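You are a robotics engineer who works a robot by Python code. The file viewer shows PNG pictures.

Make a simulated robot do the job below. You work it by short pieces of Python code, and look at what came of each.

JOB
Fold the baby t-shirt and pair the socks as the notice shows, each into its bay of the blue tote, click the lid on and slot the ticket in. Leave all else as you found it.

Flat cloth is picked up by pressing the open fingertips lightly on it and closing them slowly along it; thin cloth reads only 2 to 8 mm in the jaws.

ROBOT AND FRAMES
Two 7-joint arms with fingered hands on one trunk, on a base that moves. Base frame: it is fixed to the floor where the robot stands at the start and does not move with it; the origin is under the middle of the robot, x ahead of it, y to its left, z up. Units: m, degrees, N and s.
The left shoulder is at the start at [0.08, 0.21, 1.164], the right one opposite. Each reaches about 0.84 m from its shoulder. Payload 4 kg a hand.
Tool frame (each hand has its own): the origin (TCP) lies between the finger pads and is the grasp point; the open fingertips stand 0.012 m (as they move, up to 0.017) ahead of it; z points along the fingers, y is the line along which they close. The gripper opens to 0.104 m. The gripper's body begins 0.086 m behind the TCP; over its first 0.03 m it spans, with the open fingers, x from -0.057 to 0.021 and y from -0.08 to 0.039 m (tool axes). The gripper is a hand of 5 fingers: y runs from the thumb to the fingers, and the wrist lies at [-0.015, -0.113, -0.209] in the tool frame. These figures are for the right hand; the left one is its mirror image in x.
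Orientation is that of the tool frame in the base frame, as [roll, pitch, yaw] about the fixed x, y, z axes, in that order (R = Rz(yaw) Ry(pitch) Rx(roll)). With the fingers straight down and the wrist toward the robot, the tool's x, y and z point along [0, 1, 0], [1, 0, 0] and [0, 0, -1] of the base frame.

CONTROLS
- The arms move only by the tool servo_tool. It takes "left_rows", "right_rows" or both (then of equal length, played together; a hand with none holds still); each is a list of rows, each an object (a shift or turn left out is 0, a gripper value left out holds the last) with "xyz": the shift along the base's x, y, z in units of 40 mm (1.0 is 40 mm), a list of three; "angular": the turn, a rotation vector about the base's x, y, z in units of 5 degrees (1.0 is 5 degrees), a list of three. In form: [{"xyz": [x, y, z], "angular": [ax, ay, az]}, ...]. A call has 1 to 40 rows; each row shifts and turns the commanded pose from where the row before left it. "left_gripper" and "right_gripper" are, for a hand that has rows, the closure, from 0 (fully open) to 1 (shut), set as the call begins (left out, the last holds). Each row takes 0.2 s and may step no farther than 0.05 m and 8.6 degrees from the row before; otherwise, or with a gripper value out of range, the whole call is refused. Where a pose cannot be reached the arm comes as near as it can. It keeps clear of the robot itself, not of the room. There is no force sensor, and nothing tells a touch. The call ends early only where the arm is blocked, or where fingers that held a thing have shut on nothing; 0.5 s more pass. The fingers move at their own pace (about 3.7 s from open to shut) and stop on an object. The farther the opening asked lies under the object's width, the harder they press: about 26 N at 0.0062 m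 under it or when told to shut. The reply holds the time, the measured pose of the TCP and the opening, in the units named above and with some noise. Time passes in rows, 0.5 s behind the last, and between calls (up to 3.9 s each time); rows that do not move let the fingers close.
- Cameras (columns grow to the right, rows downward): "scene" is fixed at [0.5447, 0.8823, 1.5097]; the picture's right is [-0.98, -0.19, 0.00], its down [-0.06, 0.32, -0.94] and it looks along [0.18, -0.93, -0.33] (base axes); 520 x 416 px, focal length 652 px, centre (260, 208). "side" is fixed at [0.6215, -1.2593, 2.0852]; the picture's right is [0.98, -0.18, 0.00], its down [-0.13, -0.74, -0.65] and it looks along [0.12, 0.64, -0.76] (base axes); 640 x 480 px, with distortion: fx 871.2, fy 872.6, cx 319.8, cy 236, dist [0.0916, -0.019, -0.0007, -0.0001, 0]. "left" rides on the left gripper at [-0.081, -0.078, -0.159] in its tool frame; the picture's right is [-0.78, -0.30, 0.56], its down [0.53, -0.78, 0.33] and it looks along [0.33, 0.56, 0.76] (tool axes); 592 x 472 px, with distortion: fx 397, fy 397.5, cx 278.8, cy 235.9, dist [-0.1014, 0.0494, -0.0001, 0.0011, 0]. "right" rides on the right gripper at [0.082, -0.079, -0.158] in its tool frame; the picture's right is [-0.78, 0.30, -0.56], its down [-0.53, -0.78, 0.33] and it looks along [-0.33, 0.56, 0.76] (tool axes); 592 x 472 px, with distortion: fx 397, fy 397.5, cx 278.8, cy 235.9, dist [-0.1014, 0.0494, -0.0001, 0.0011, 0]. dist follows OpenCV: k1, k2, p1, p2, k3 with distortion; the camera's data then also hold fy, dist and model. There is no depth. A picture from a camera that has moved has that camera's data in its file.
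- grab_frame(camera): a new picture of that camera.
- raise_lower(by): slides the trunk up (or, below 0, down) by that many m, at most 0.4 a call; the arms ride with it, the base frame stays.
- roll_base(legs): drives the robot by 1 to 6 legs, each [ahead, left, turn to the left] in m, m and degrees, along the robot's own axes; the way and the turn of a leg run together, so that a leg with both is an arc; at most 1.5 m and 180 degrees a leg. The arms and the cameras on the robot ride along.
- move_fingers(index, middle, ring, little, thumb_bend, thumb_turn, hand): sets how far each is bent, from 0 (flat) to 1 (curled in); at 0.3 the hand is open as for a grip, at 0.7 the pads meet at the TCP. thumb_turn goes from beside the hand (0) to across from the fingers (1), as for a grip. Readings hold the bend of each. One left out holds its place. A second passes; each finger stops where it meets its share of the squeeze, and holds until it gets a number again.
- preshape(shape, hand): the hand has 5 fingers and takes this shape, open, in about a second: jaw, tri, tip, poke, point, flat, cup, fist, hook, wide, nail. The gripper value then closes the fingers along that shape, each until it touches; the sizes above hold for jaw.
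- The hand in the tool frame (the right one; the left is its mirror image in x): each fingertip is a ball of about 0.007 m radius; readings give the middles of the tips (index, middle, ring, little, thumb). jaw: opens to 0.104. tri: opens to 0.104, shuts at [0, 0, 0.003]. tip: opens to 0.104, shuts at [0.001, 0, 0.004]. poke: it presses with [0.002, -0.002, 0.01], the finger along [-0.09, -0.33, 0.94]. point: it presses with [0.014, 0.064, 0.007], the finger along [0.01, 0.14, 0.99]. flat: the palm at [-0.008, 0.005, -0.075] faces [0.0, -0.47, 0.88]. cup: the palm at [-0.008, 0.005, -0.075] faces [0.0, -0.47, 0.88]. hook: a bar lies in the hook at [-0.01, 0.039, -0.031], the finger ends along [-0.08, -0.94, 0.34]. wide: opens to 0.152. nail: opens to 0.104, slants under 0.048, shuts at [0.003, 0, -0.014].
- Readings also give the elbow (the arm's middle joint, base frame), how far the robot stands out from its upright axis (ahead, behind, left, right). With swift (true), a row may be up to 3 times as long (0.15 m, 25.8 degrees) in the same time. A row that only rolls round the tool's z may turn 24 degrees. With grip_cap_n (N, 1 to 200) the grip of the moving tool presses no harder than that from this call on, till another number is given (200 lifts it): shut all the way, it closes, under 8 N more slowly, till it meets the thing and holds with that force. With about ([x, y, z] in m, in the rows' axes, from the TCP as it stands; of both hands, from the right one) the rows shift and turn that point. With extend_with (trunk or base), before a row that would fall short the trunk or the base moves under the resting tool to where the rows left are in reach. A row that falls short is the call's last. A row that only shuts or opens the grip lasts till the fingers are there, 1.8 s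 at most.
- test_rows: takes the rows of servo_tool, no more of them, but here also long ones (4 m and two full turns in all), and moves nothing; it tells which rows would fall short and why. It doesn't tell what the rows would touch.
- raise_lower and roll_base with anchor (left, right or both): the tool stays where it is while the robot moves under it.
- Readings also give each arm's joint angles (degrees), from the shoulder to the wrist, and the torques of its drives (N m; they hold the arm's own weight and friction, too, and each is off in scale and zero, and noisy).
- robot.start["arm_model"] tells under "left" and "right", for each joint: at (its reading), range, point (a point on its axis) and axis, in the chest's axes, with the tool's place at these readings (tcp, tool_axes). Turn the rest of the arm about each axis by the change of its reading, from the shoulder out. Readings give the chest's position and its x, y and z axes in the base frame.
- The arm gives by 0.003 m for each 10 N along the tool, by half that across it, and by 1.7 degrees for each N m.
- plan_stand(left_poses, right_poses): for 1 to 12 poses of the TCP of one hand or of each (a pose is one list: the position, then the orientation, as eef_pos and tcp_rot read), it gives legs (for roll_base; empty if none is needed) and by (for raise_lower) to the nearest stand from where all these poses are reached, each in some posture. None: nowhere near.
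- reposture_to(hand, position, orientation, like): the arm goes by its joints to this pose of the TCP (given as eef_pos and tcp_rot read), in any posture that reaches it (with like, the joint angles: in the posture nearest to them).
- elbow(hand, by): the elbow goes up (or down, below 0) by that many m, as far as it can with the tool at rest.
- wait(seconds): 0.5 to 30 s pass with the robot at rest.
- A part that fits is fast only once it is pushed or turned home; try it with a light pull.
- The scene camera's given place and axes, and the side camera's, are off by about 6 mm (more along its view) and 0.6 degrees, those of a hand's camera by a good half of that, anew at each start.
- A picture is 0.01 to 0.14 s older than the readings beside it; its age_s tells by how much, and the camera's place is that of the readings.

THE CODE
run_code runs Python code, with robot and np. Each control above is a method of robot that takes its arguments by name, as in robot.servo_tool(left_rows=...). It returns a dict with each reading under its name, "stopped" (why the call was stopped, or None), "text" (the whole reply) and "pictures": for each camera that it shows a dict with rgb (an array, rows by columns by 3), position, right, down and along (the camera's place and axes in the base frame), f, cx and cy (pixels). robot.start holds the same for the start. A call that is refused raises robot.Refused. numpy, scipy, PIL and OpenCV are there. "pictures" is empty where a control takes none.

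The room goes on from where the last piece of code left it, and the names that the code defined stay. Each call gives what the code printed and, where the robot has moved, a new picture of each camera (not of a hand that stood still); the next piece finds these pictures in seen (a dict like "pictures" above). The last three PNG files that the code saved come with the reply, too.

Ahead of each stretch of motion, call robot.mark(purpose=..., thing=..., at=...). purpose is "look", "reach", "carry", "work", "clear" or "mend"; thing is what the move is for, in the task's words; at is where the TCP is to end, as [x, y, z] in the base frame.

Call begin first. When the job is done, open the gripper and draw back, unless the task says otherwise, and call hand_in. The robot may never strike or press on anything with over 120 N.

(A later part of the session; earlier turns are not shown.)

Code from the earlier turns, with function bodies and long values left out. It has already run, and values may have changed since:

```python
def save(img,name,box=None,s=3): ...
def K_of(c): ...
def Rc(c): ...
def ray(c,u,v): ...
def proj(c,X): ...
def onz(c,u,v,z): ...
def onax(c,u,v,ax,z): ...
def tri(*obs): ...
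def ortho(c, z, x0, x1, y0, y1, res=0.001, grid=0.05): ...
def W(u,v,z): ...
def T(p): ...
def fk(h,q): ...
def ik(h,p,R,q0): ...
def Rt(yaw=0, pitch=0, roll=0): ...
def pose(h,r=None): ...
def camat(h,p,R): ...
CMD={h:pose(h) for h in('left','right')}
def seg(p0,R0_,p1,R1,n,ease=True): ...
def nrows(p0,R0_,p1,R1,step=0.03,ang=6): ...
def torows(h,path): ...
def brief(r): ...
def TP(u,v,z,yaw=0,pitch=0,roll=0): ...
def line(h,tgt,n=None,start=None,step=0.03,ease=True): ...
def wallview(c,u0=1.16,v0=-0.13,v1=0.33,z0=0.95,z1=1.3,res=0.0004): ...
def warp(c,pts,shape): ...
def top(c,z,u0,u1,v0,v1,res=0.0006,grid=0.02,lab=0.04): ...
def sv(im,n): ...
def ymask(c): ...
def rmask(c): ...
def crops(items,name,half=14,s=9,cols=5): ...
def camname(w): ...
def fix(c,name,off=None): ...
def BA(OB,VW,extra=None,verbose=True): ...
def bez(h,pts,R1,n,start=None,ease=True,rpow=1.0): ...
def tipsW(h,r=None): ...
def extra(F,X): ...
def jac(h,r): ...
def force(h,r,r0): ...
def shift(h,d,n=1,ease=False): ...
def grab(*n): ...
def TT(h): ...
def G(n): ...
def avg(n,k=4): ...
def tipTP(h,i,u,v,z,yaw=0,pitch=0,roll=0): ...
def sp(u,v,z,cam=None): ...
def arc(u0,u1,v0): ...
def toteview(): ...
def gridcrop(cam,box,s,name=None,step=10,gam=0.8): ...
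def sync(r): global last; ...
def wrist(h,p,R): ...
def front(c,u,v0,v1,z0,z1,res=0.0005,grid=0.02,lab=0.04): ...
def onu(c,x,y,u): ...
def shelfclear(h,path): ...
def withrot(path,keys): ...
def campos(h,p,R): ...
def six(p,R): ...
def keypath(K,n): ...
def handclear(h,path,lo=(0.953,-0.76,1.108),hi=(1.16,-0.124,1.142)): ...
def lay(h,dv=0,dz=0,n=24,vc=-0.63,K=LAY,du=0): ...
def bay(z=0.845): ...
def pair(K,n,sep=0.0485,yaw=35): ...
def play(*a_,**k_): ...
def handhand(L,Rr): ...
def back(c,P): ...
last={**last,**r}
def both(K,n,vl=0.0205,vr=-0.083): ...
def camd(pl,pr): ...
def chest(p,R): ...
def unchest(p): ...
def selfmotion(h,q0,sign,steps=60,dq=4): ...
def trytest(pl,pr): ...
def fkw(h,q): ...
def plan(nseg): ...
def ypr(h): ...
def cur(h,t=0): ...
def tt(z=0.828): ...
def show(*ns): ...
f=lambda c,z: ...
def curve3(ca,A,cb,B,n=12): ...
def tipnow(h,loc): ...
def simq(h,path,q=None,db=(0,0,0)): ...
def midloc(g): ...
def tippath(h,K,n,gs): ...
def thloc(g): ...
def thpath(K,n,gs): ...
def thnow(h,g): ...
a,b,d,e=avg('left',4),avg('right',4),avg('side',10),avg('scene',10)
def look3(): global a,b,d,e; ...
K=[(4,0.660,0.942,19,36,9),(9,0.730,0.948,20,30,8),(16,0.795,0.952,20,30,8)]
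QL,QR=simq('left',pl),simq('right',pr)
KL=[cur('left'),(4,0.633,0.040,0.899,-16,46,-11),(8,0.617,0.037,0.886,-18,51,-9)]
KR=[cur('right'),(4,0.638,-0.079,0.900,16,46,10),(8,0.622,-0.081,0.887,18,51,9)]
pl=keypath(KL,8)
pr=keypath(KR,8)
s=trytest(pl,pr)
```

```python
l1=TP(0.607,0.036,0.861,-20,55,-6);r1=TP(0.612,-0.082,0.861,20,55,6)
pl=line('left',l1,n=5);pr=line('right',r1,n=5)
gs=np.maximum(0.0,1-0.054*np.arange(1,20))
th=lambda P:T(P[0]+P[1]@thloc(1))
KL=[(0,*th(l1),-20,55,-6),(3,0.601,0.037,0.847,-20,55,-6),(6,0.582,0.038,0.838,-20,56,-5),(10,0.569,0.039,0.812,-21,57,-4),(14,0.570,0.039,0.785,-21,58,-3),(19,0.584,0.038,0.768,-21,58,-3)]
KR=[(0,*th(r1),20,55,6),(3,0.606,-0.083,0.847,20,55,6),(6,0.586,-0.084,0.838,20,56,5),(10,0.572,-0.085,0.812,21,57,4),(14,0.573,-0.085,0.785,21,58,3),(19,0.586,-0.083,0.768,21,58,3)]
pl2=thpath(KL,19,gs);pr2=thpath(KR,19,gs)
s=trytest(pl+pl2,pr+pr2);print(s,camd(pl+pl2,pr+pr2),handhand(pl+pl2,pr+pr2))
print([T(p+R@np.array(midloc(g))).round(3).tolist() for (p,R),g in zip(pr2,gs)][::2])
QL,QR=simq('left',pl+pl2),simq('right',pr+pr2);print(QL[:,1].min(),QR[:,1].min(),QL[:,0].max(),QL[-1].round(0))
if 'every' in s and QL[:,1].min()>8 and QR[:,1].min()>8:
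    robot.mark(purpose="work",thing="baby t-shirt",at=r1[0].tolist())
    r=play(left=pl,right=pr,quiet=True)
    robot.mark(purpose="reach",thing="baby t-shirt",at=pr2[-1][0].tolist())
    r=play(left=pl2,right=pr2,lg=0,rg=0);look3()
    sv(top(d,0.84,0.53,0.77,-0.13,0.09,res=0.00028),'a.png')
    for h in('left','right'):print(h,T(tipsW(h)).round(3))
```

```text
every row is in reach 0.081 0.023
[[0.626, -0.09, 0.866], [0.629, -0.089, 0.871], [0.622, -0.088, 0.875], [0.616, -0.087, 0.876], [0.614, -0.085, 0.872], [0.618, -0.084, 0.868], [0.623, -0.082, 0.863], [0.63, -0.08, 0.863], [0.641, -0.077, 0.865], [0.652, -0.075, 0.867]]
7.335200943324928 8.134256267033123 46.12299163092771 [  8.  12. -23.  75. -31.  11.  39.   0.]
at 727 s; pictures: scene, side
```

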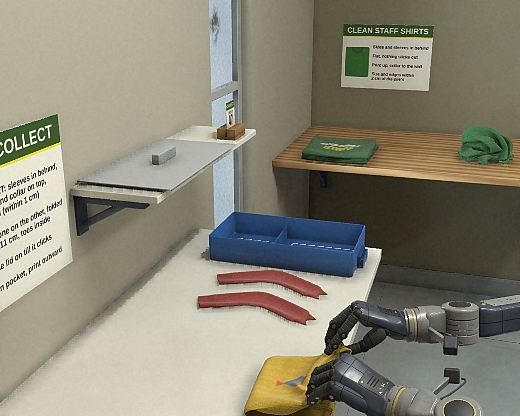

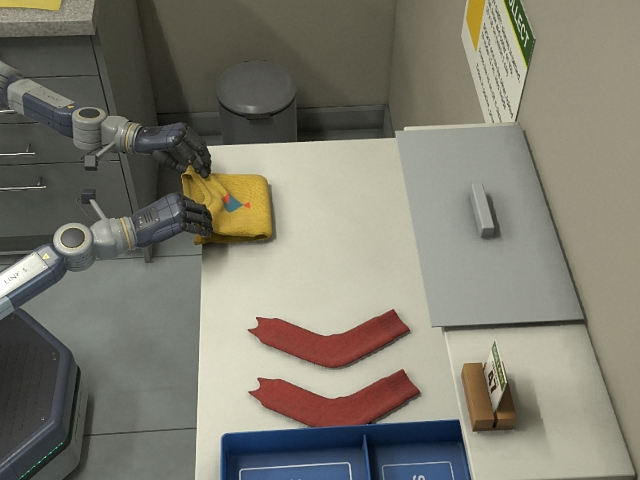

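```python
l1=TP(0.607,0.036,0.861,-21,53,-6);r1=TP(0.612,-0.082,0.861,21,53,6)
pl=line('left',l1,n=5);pr=line('right',r1,n=5)
KL=[(0,*th(l1),-21,53,-6),(3,0.601,0.037,0.847,-22,53,-6),(6,0.582,0.039,0.838,-23,52,-5),(10,0.568,0.041,0.815,-23,52,-4),(14,0.568,0.043,0.791,-23,52,-3),(19,0.577,0.044,0.774,-23,52,-3)]
KR=[(0,*th(r1),21,53,6),(3,0.606,-0.083,0.847,22,53,6),(6,0.586,-0.085,0.838,23,52,5),(10,0.571,-0.087,0.815,23,52,4),(14,0.571,-0.088,0.791,23,52,3),(19,0.579,-0.088,0.774,23,52,3)]
pl2=thpath(KL,19,gs);pr2=thpath(KR,19,gs)
s=trytest(pl+pl2,pr+pr2);print(s,camd(pl+pl2,pr+pr2),handhand(pl+pl2,pr+pr2))
print([T(p+R@np.array(midloc(g))).round(3).tolist() for (p,R),g in zip(pr2,gs)][::2])
QL,QR=simq('left',pl+pl2),simq('right',pr+pr2);print(QL[:,1].min(),QR[:,1].min(),QL[:,0].max(),QL[-1].round(0))
if 'every' in s and QL[:,1].min()>8 and QR[:,1].min()>8:
    robot.mark(purpose="work",thing="baby t-shirt",at=r1[0].tolist())
    r=play(left=pl,right=pr,quiet=True)
    robot.mark(purpose="reach",thing="baby t-shirt",at=pr2[-1][0].tolist())
    r=play(left=pl2,right=pr2,lg=0,rg=0);look3()
    sv(top(d,0.84,0.53,0.77,-0.13,0.09,res=0.00028),'a.png')
    for h in('left','right'):print(h,T(tipsW(h)).round(3))
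```

```text
every row is in reach 0.086 0.028
[[0.626, -0.089, 0.866], [0.63, -0.088, 0.87], [0.624, -0.086, 0.873], [0.619, -0.085, 0.874], [0.617, -0.084, 0.871], [0.622, -0.082, 0.867], [0.628, -0.08, 0.864], [0.635, -0.077, 0.863], [0.644, -0.075, 0.864], [0.654, -0.073, 0.866]]
19.859280059029164 20.18595351744894 53.84667938906848 [ 38.  20. -63.  79. -61.   0.  81.   0.]
t=732.9 stopped=None
 left T=[0.6105 0.0333 0.8225] cmd=[0.6105 0.0325 0.8224] gap=0.0964 elbowT=[0.124 0.26  0.849] q=[37.4, 19.5, -61.7, 79.4, -62.2, 0.3, 82.1]
 right T=[ 0.6121 -0.0767  0.822 ] cmd=[ 0.6125 -0.0765  0.8224] gap=0.095 elbowT=[ 0.122 -0.296  0.848] q=[36.9, 19.2, -59.6, 78.7, -59.7, 2.3, 79.2]
left [[0.644 0.015 0.867]
 [0.652 0.03  0.866]
 [0.657 0.047 0.868]
 [0.647 0.069 0.877]
 [0.578 0.045 0.774]]
right [[ 0.645 -0.059  0.867]
 [ 0.653 -0.073  0.865]
 [ 0.656 -0.089  0.867]
 [ 0.648 -0.112  0.875]
 [ 0.578 -0.088  0.774]]
at 736 s; pictures: scene, right, left, side, c.png, b.png, a.png
```

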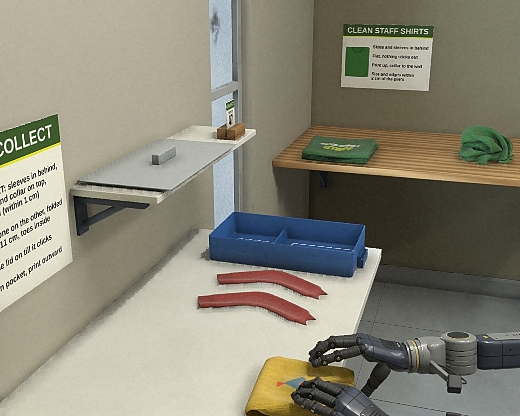

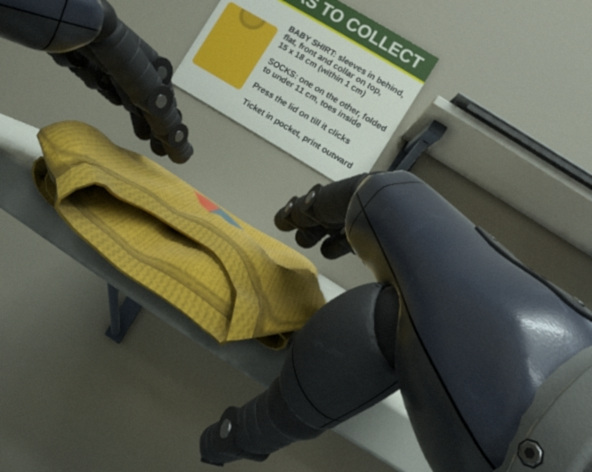

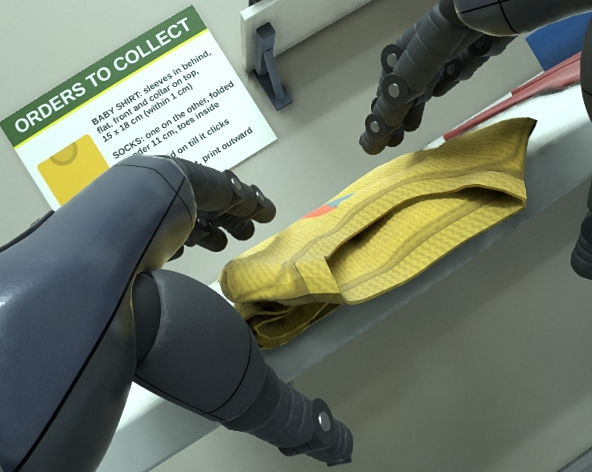

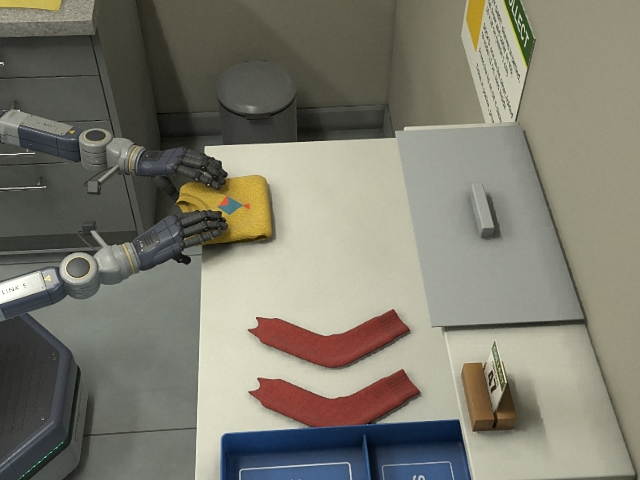

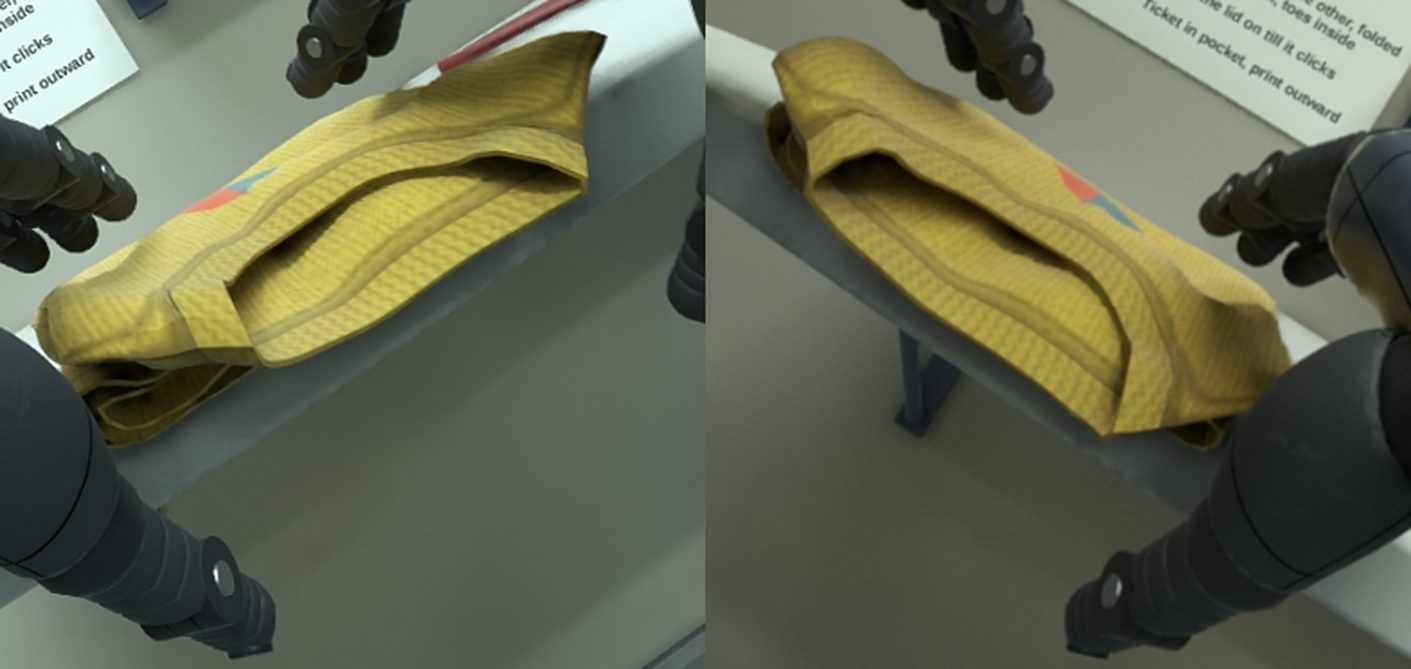

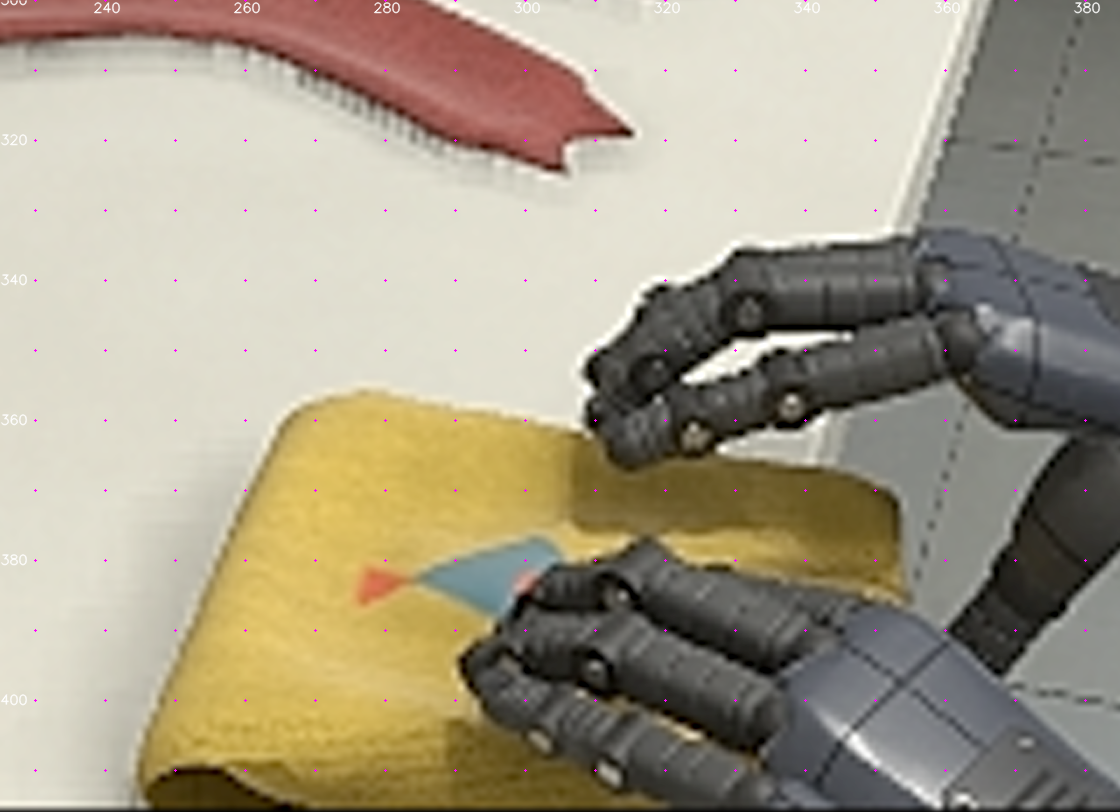

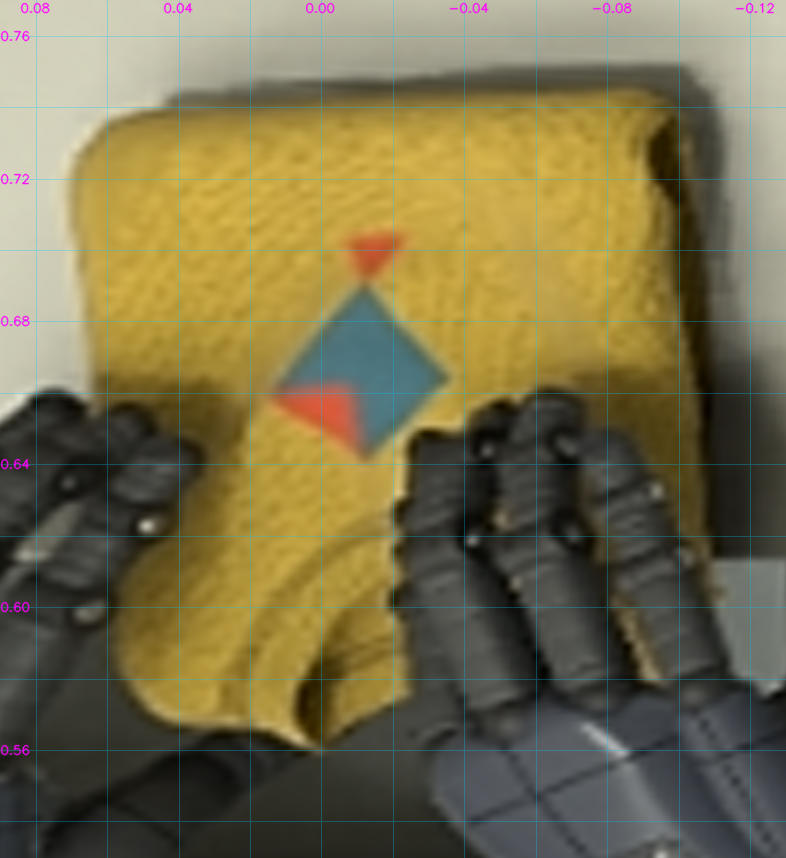

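```python
d=avg('side',16);e=avg('scene',12)
gridcrop(d,(195,165,285,255),11,'a.png',step=5);gridcrop(e,(235,345,325,416),12,'b.png',step=5)
def yel(c):
    im=c['rgb'].astype(float);return (im[...,0]+im[...,1])/2/(im[...,2]+1)
Yd,Ye=yel(d),yel(e)
from scipy.ndimage import map_coordinates
def edge(c,Y,u,z,v0,v1,thr=1.55):
    vs=np.linspace(v0,v1,201);P=np.array([proj(c,W(u,v,z)) for v in vs]);y=map_coordinates(Y,[P[:,1],P[:,0]],order=1,cval=3)
    i=np.argmax(y>thr);return round(float(vs[i]),4)
for u in(0.665,0.68,0.70,0.72,0.73):
    print(u,'side: left@.848',edge(d,Yd,u,0.848,0.09,0.03),'right@.824',edge(d,Yd,u,0.824,-0.12,-0.06),' scene: right@.845',edge(e,Ye,u,0.845,-0.13,-0.06))
for n,pa,pb in [('Rcollar',(526,206),(221,342)),('Lcollar',(345,303),(55,206))]:
    X,res=tri((a,*pa),(b,*pb));print(n,T(X).round(4),np.round(res,4))
```

```text
Traceback (most recent call last):
  File "code244", line 12, in <module>
    print(u,'side: left@.848',edge(d,Yd,u,0.848,0.09,0.03),'right@.824',edge(d,Yd,u,0.824,-0.12,-0.06),' scene: right@.845',edge(e,Ye,u,0.845,-0.13,-0.06))
                              ~~~~^^^^^^^^^^^^^^^^^^^^^^^^
  File "code244", line 9, in edge
    vs=np.linspace(v0,v1,201);P=np.array([proj(c,W(u,v,z)) for v in vs]);y=map_coordinates(Y,[P[:,1],P[:,0]],order=1,cval=3)
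                                                                                              ~^^^^^
IndexError: index 1 is out of bounds for axis 1 with size 1
at 741 s; pictures: a.png, b.png
```

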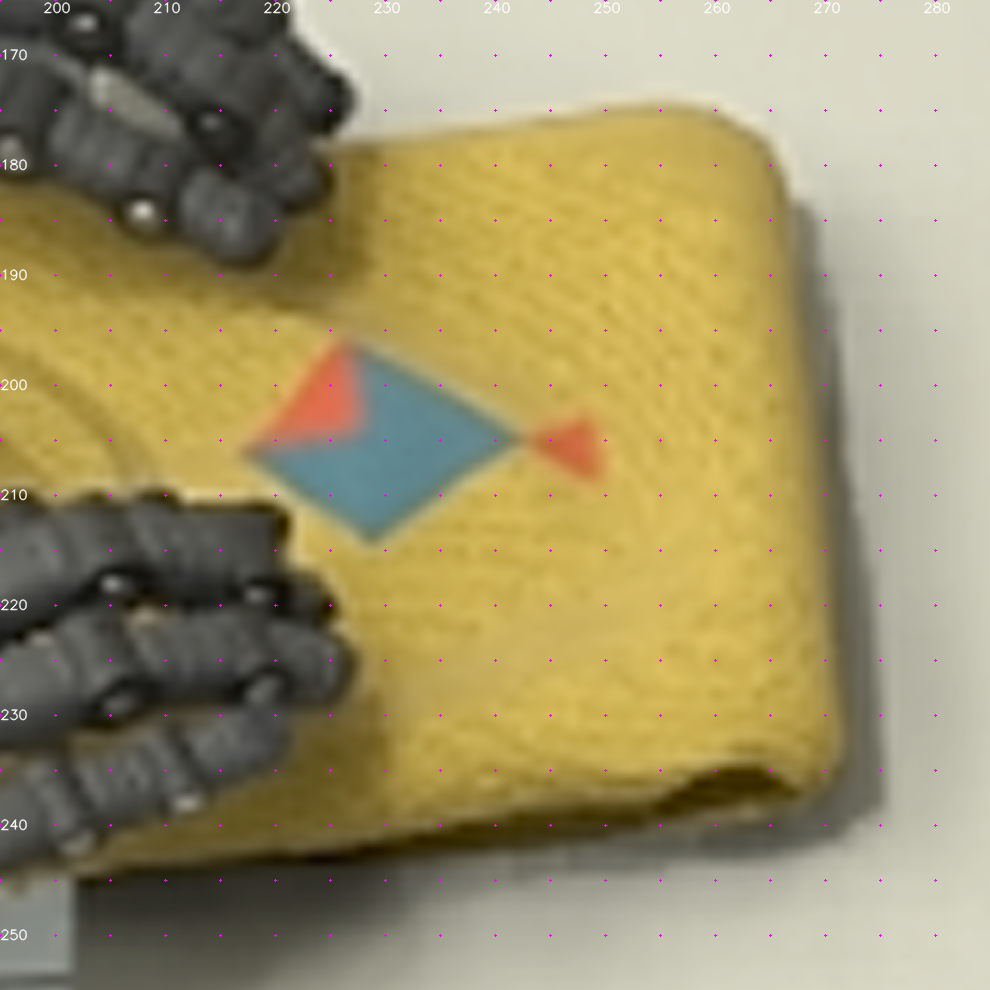

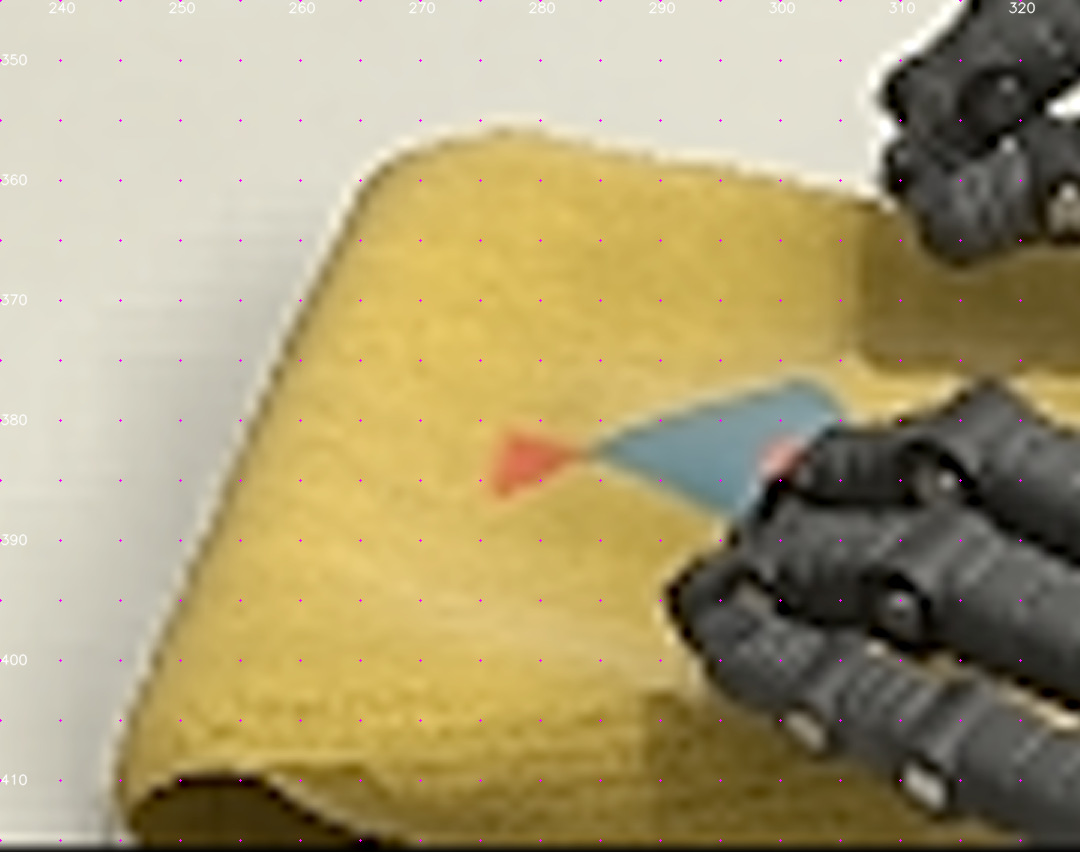

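```python
print('left loop top',[ (T(X).round(4),np.round(r_,4)) for X,r_ in [tri((e,253,409),(d,260,175.5))]])
print('right loop top',[ (T(X).round(4),np.round(r_,4)) for X,r_ in [tri((e,272,356.8),(d,263,234.8))]])
for z in (0.835,0.84,0.845,0.85):
    print(z,'L side',[T(onz(d,*p,z)).round(3)[:2].tolist() for p in((255,174.5),(240,176),(228,177.5))],'L scene',[T(onz(e,*p,z)).round(3)[:2].tolist() for p in((253,409),(262,413),(269,416))])
    print(z,'R side',[T(onz(d,*p,z)).round(3)[:2].tolist() for p in((263,234.8),(250,237.3),(235,238.8))],'R scene',[T(onz(e,*p,z)).round(3)[:2].tolist() for p in((272,356.8),(285,357),(300,360))])
for n,pa,pb in [('Rcollar',(526,206),(221,342)),('Lcollar',(345,303),(55,206)),('Rsh',(535,118),(296,328)),('Lsh',(232,300),(38,133))]:
    X,res=tri((a,*pa),(b,*pb));print(n,T(X).round(4),np.round(res,4))
```

```text
left loop top [(array([0.7248, 0.065 , 0.8411]), array([0.002, 0.002]))]
right loop top [(array([ 0.7321, -0.0938,  0.8434]), array([0.0034, 0.0034]))]
0.835 L side [[0.717, 0.075], [0.686, 0.073], [0.662, 0.07]] L scene [[0.725, 0.057], [0.708, 0.063], [0.694, 0.067]]
0.835 R side [[0.729, -0.087], [0.704, -0.092], [0.675, -0.094]] R scene [[0.739, -0.107], [0.715, -0.113], [0.685, -0.112]]
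0.84 L side [[0.717, 0.07], [0.687, 0.068], [0.663, 0.065]] L scene [[0.723, 0.064], [0.706, 0.069], [0.693, 0.074]]
0.84 R side [[0.729, -0.092], [0.704, -0.097], [0.676, -0.099]] R scene [[0.737, -0.099], [0.713, -0.106], [0.684, -0.104]]
0.845 L side [[0.717, 0.065], [0.687, 0.063], [0.663, 0.06]] L scene [[0.721, 0.07], [0.704, 0.076], [0.691, 0.08]]
0.845 R side [[0.729, -0.096], [0.704, -0.101], [0.676, -0.103]] R scene [[0.735, -0.092], [0.711, -0.098], [0.682, -0.096]]
0.85 L side [[0.717, 0.06], [0.687, 0.058], [0.663, 0.055]] L scene [[0.719, 0.077], [0.702, 0.082], [0.689, 0.086]]
0.85 R side [[0.729, -0.101], [0.704, -0.105], [0.676, -0.107]] R scene [[0.733, -0.084], [0.709, -0.09], [0.68, -0.088]]
Rcollar [ 0.5682 -0.0677  0.8133] [0.0002 0.0002]
Lcollar [0.5598 0.0127 0.8239] [0.0002 0.0002]
Rsh [ 0.5657 -0.0882  0.8372] [0.0034 0.0034]
Lsh [0.5758 0.0463 0.8426] [0.0014 0.0014]
at 741 s; pictures: none, as the robot has not moved
```

```python
gs=np.minimum(1,0.08+0.054*np.arange(1,19))
KL=[thnow('left',0.08),(6,0.579,0.034,0.801,-23,53,-3),(12,0.582,0.029,0.828,-22,53,-3),(18,0.584,0.028,0.847,-22,53,-3)]
KR=[thnow('right',0.08),(6,0.580,-0.079,0.801,23,53,3),(12,0.583,-0.075,0.827,22,53,3),(18,0.586,-0.074,0.846,22,53,3)]
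pl=thpath(KL,18,gs);pr=thpath(KR,18,gs)
K=[(4,0.610,0.892,22,46,5),(9,0.665,0.915,22,32,7),(13,0.712,0.918,22,22,8)]
pl2=keypath([(0,*T(pl[-1][0]),-22,53,-3)]+[(t,u,0.029,z,-y,p,-ro) for t,u,z,y,p,ro in K],13)
pr2=keypath([(0,*T(pr[-1][0]),22,53,3)]+[(t,u,-0.075,z,y,p,ro) for t,u,z,y,p,ro in K],13)
s=trytest(pl+pl2,pr+pr2);print(s,camd(pl+pl2,pr+pr2),handhand(pl+pl2,pr+pr2))
print([T(p+R@np.array(midloc(g))).round(3).tolist() for (p,R),g in zip(pr,gs)][::2])
QL,QR=simq('left',pl+pl2),simq('right',pr+pr2);print(QL[:,1].min(),QR[:,1].min())
if 'every' in s and QL[:,1].min()>8:
    robot.mark(purpose="mend",thing="baby t-shirt",at=pr[-1][0].tolist())
    r=play(left=pl,right=pr,lg=1,rg=1);look3()
```

```text
every row is in reach 0.081 0.024
[[0.648, -0.074, 0.862], [0.64, -0.073, 0.861], [0.633, -0.073, 0.861], [0.627, -0.074, 0.86], [0.621, -0.074, 0.861], [0.616, -0.076, 0.86], [0.611, -0.077, 0.859], [0.605, -0.079, 0.857], [0.6, -0.081, 0.854]]
18.851693594716966 19.175900124274
t=748.0 stopped=None
 left T=[0.5875 0.0275 0.8552] cmd=[0.5871 0.0272 0.8546] gap=0.0 elbowT=[0.126 0.3   0.862] q=[50.3, 25.0, -82.7, 88.9, -55.3, -10.9, 82.8]
 right T=[ 0.5891 -0.0732  0.8534] cmd=[ 0.5891 -0.0732  0.8536] gap=0.0 elbowT=[ 0.122 -0.337  0.861] q=[51.2, 24.6, -81.9, 88.5, -52.7, -8.9, 80.1]
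at 748 s; pictures: scene, right, left, side, c.png, b.png, a.png
```

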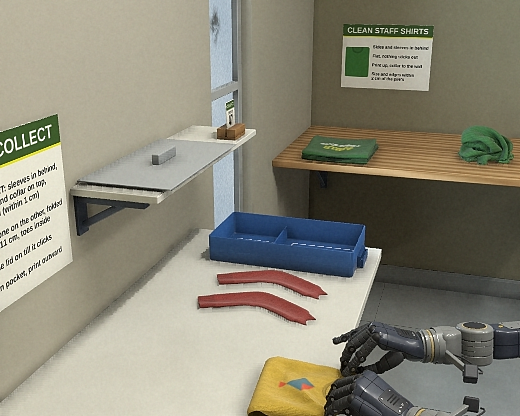

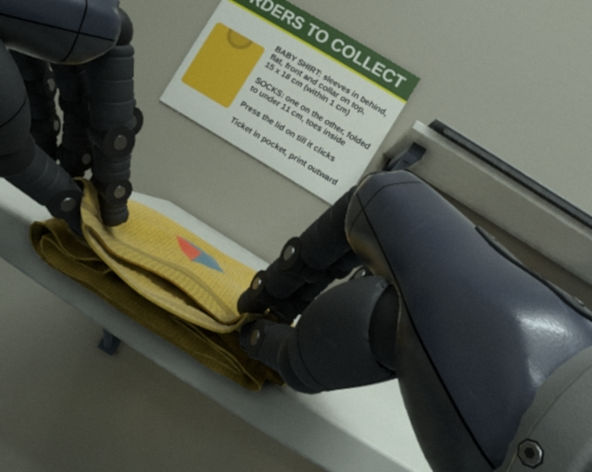

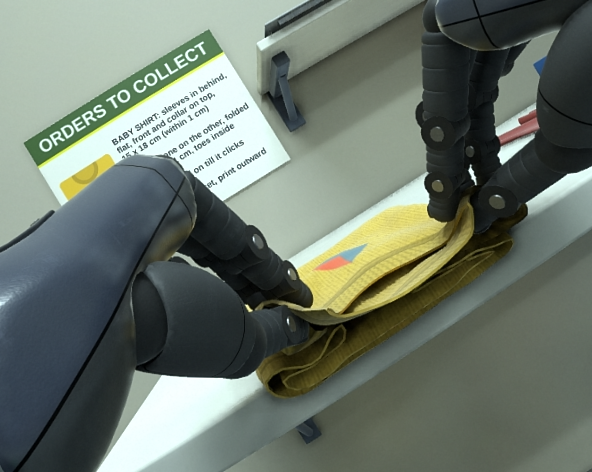

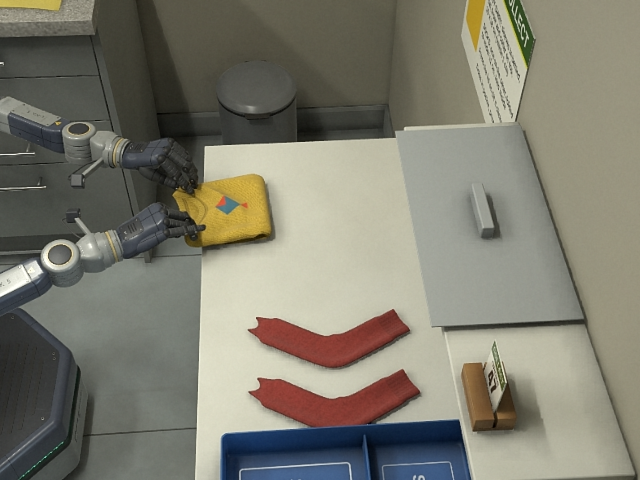

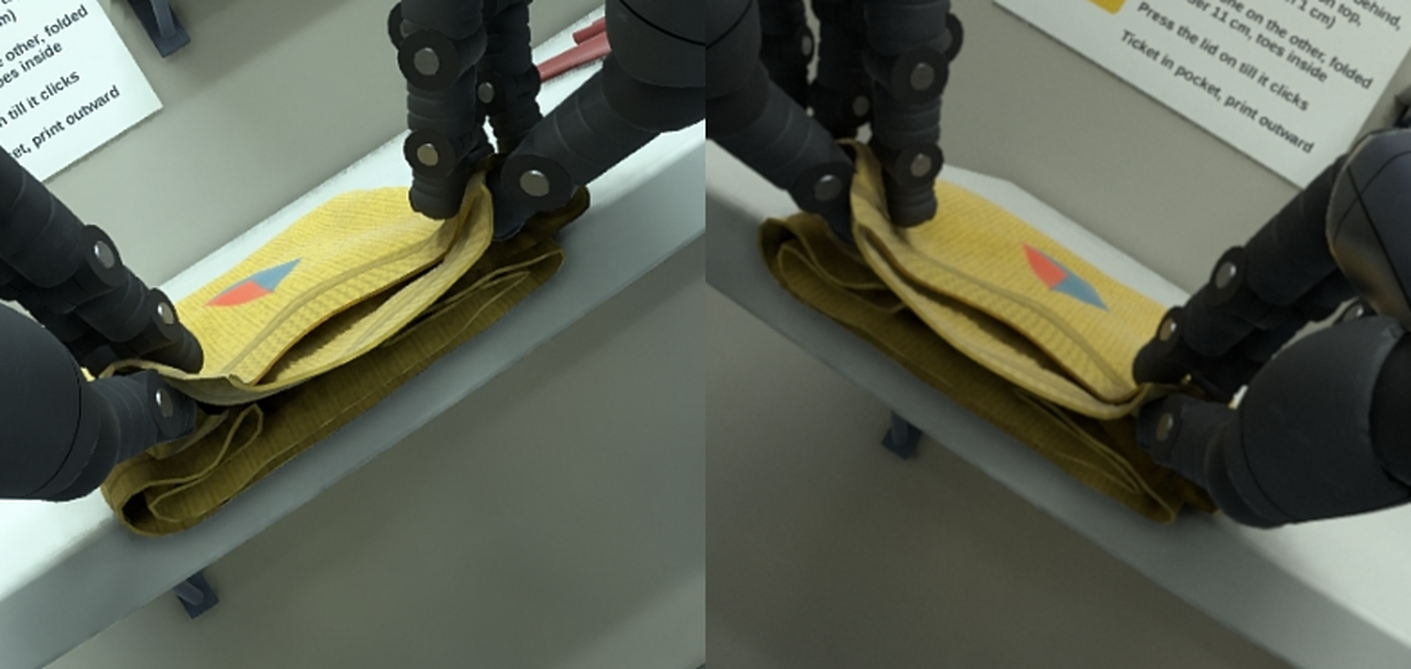

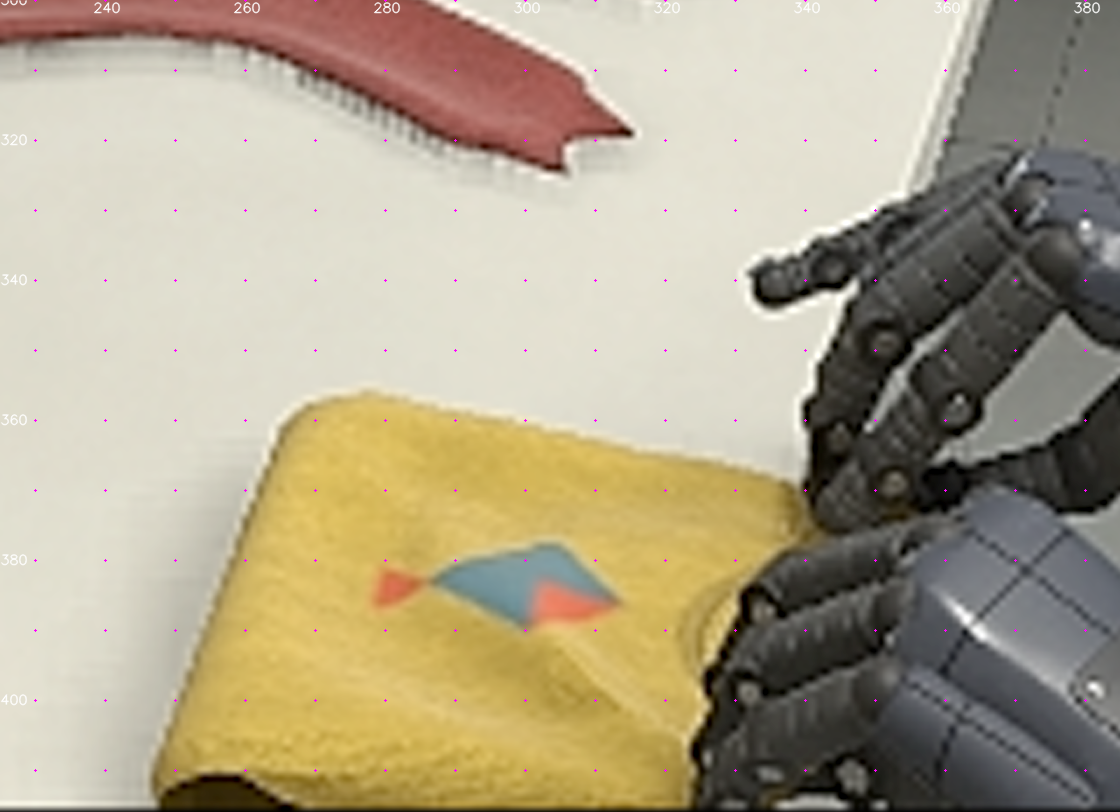

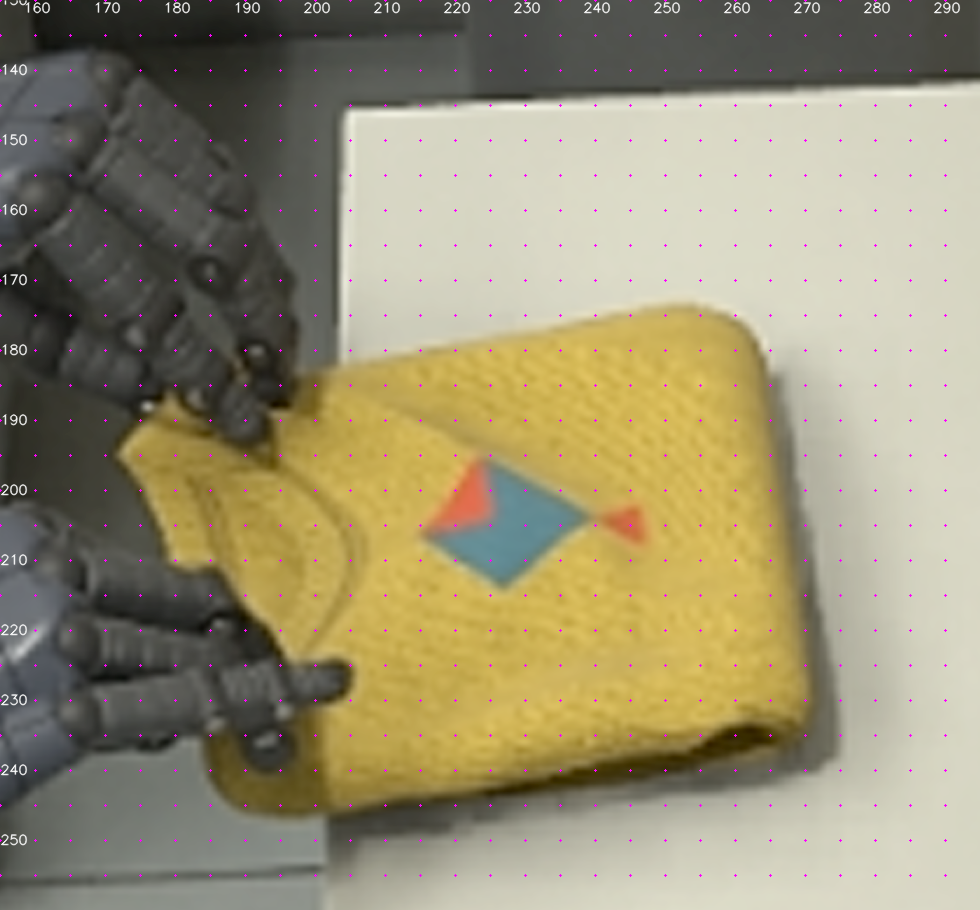

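```python
print(last['right_bend'],last['left_bend'])
K=[(4,0.610,0.892,22,44,5),(9,0.655,0.918,23,26,8)]
pl=keypath([cur('left')]+[(t,u,0.027,z,-y,p,-ro) for t,u,z,y,p,ro in K],9)
pr=keypath([cur('right')]+[(t,u,-0.071,z,y,p,ro) for t,u,z,y,p,ro in K],9)
s=trytest(pl,pr);print(s,camd(pl,pr),handhand(pl,pr))
if 'every' in s and camd(pl,pr)>0.05:
    robot.mark(purpose="mend",thing="baby t-shirt",at=W(0.915,-0.071,0.845).tolist())
    r=play(left=pl,right=pr)
    a,b=avg('left',2),avg('right',2)
    save(np.hstack([a['rgb'][100:472,200:592],b['rgb'][100:472,0:392]]),'c.png',None,1.8)
    print(last['right_bend'],last['left_bend'])
```

```text
[0.7, 0.71, 0.72, 0.46, 0.69, 1.0] [0.69, 0.7, 0.72, 0.72, 0.7, 1.0]
every row is in reach 0.082 0.025
t=751.0 stopped=None
 left T=[0.6549 0.0272 0.9185] cmd=[0.655 0.027 0.918] gap=0.0 elbowT=[0.309 0.361 1.14 ] q=[31.0, 89.9, -106.2, 79.4, 35.6, -22.3, 73.9]
 right T=[ 0.6551 -0.0708  0.9175] cmd=[ 0.655 -0.071  0.918] gap=0.0 elbowT=[ 0.307 -0.402  1.145] q=[31.3, 90.7, -107.9, 79.5, 33.4, -20.8, 77.2]
[0.7, 0.71, 0.72, 0.45, 0.7, 1.0] [0.7, 0.7, 0.72, 0.72, 0.7, 1.0]
at 752 s; pictures: scene, right, left, side, c.png
```

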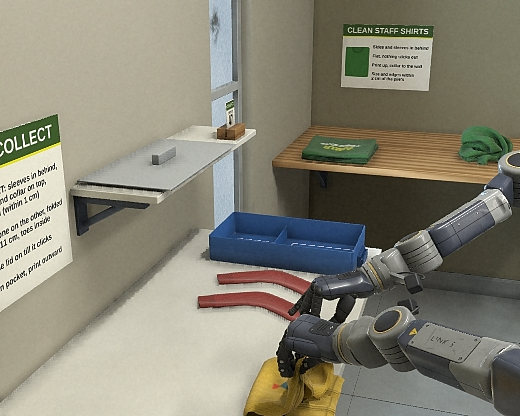

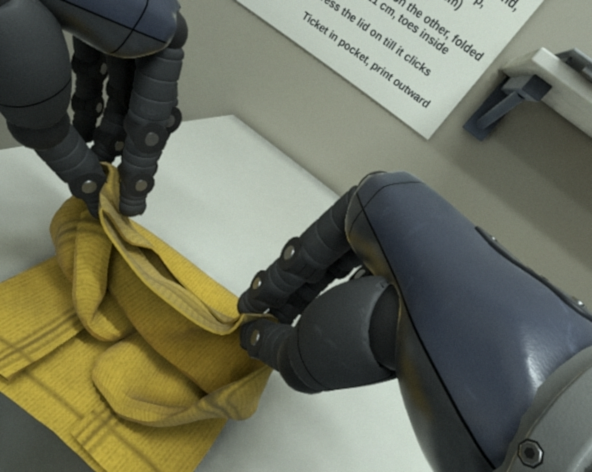

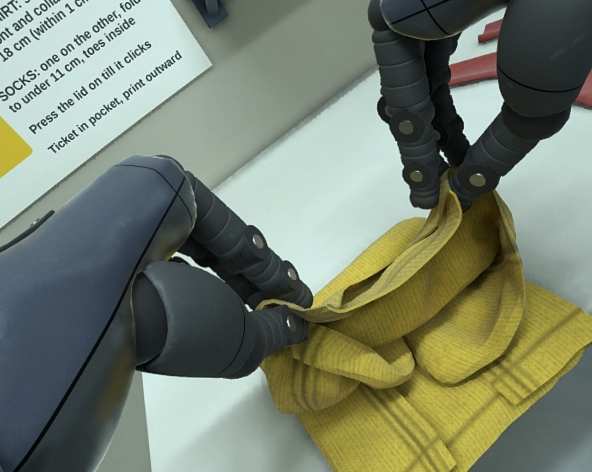

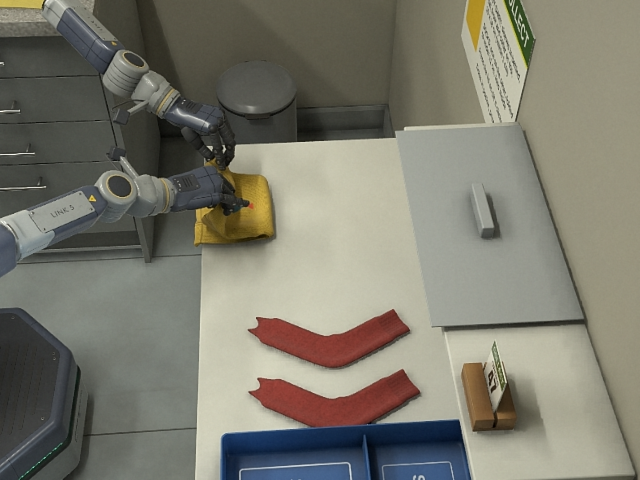

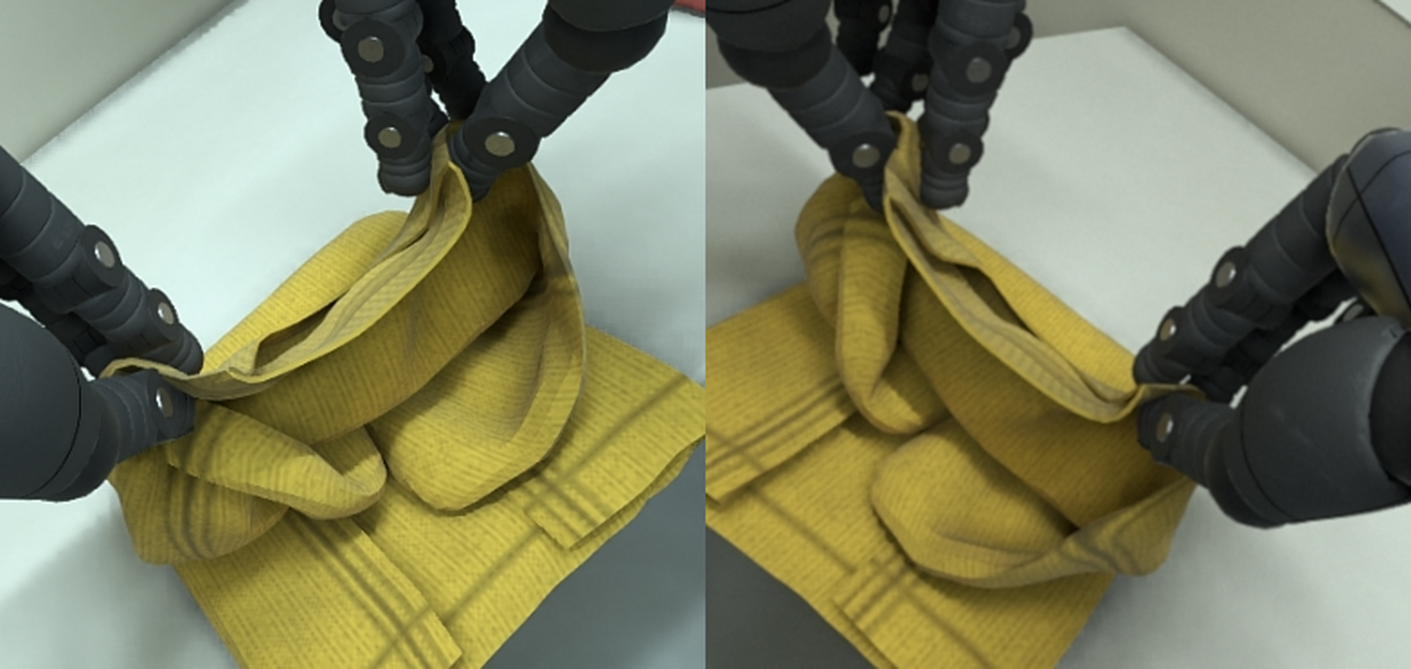

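```python
r=robot.roll_base(legs=[[0.245,0,0]]);sync(r)
uL,vL=T(CMD['left'][0])[:2];uR,vR=T(CMD['right'][0])[:2]
K=[(4,0.912,0.885,26,12,8),(9,0.921,0.846,28,0,7)]
pl=keypath([cur('left')]+[(t,u,0.027,z,-y,p,-ro) for t,u,z,y,p,ro in K],9)
pr=keypath([cur('right')]+[(t,u,-0.071,z,y,p,ro) for t,u,z,y,p,ro in K],9)
K2=[(0,0.921,0.846,28,0,7),(4,0.925,0.843,28,0,7),(10,0.956,0.846,28,8,7)]
pl2,pr2=both(K2,10,vl=0.027,vr=-0.071)
s=trytest(pl+pl2,pr+pr2);print(s,camd(pl+pl2,pr+pr2),handhand(pl+pl2,pr+pr2),handclear('right',pr+pr2))
d=avg('side',4);gridcrop(d,(185,130,385,265),5.5,'a.png',step=10)
```

```text
t=758.2 stopped=None
 left T=[0.9014 0.0271 0.9174] cmd=[0.9014 0.0271 0.9174] gap=0.0 elbowT=[0.555 0.361 1.14 ] q=[31.0, 89.8, -106.3, 79.3, 35.6, -22.2, 73.9]
 right T=[ 0.9023 -0.0717  0.9166] cmd=[ 0.9023 -0.0717  0.9166] gap=0.0 elbowT=[ 0.554 -0.401  1.146] q=[31.2, 91.0, -108.2, 79.2, 34.0, -20.5, 77.0]
base [ 0.2285 -0.0225  0.    ] -6.6 [-0.51, 0.33]
every row is in reach 0.063 0.006 0.061
at 759 s; pictures: scene, right, left, side, a.png
```

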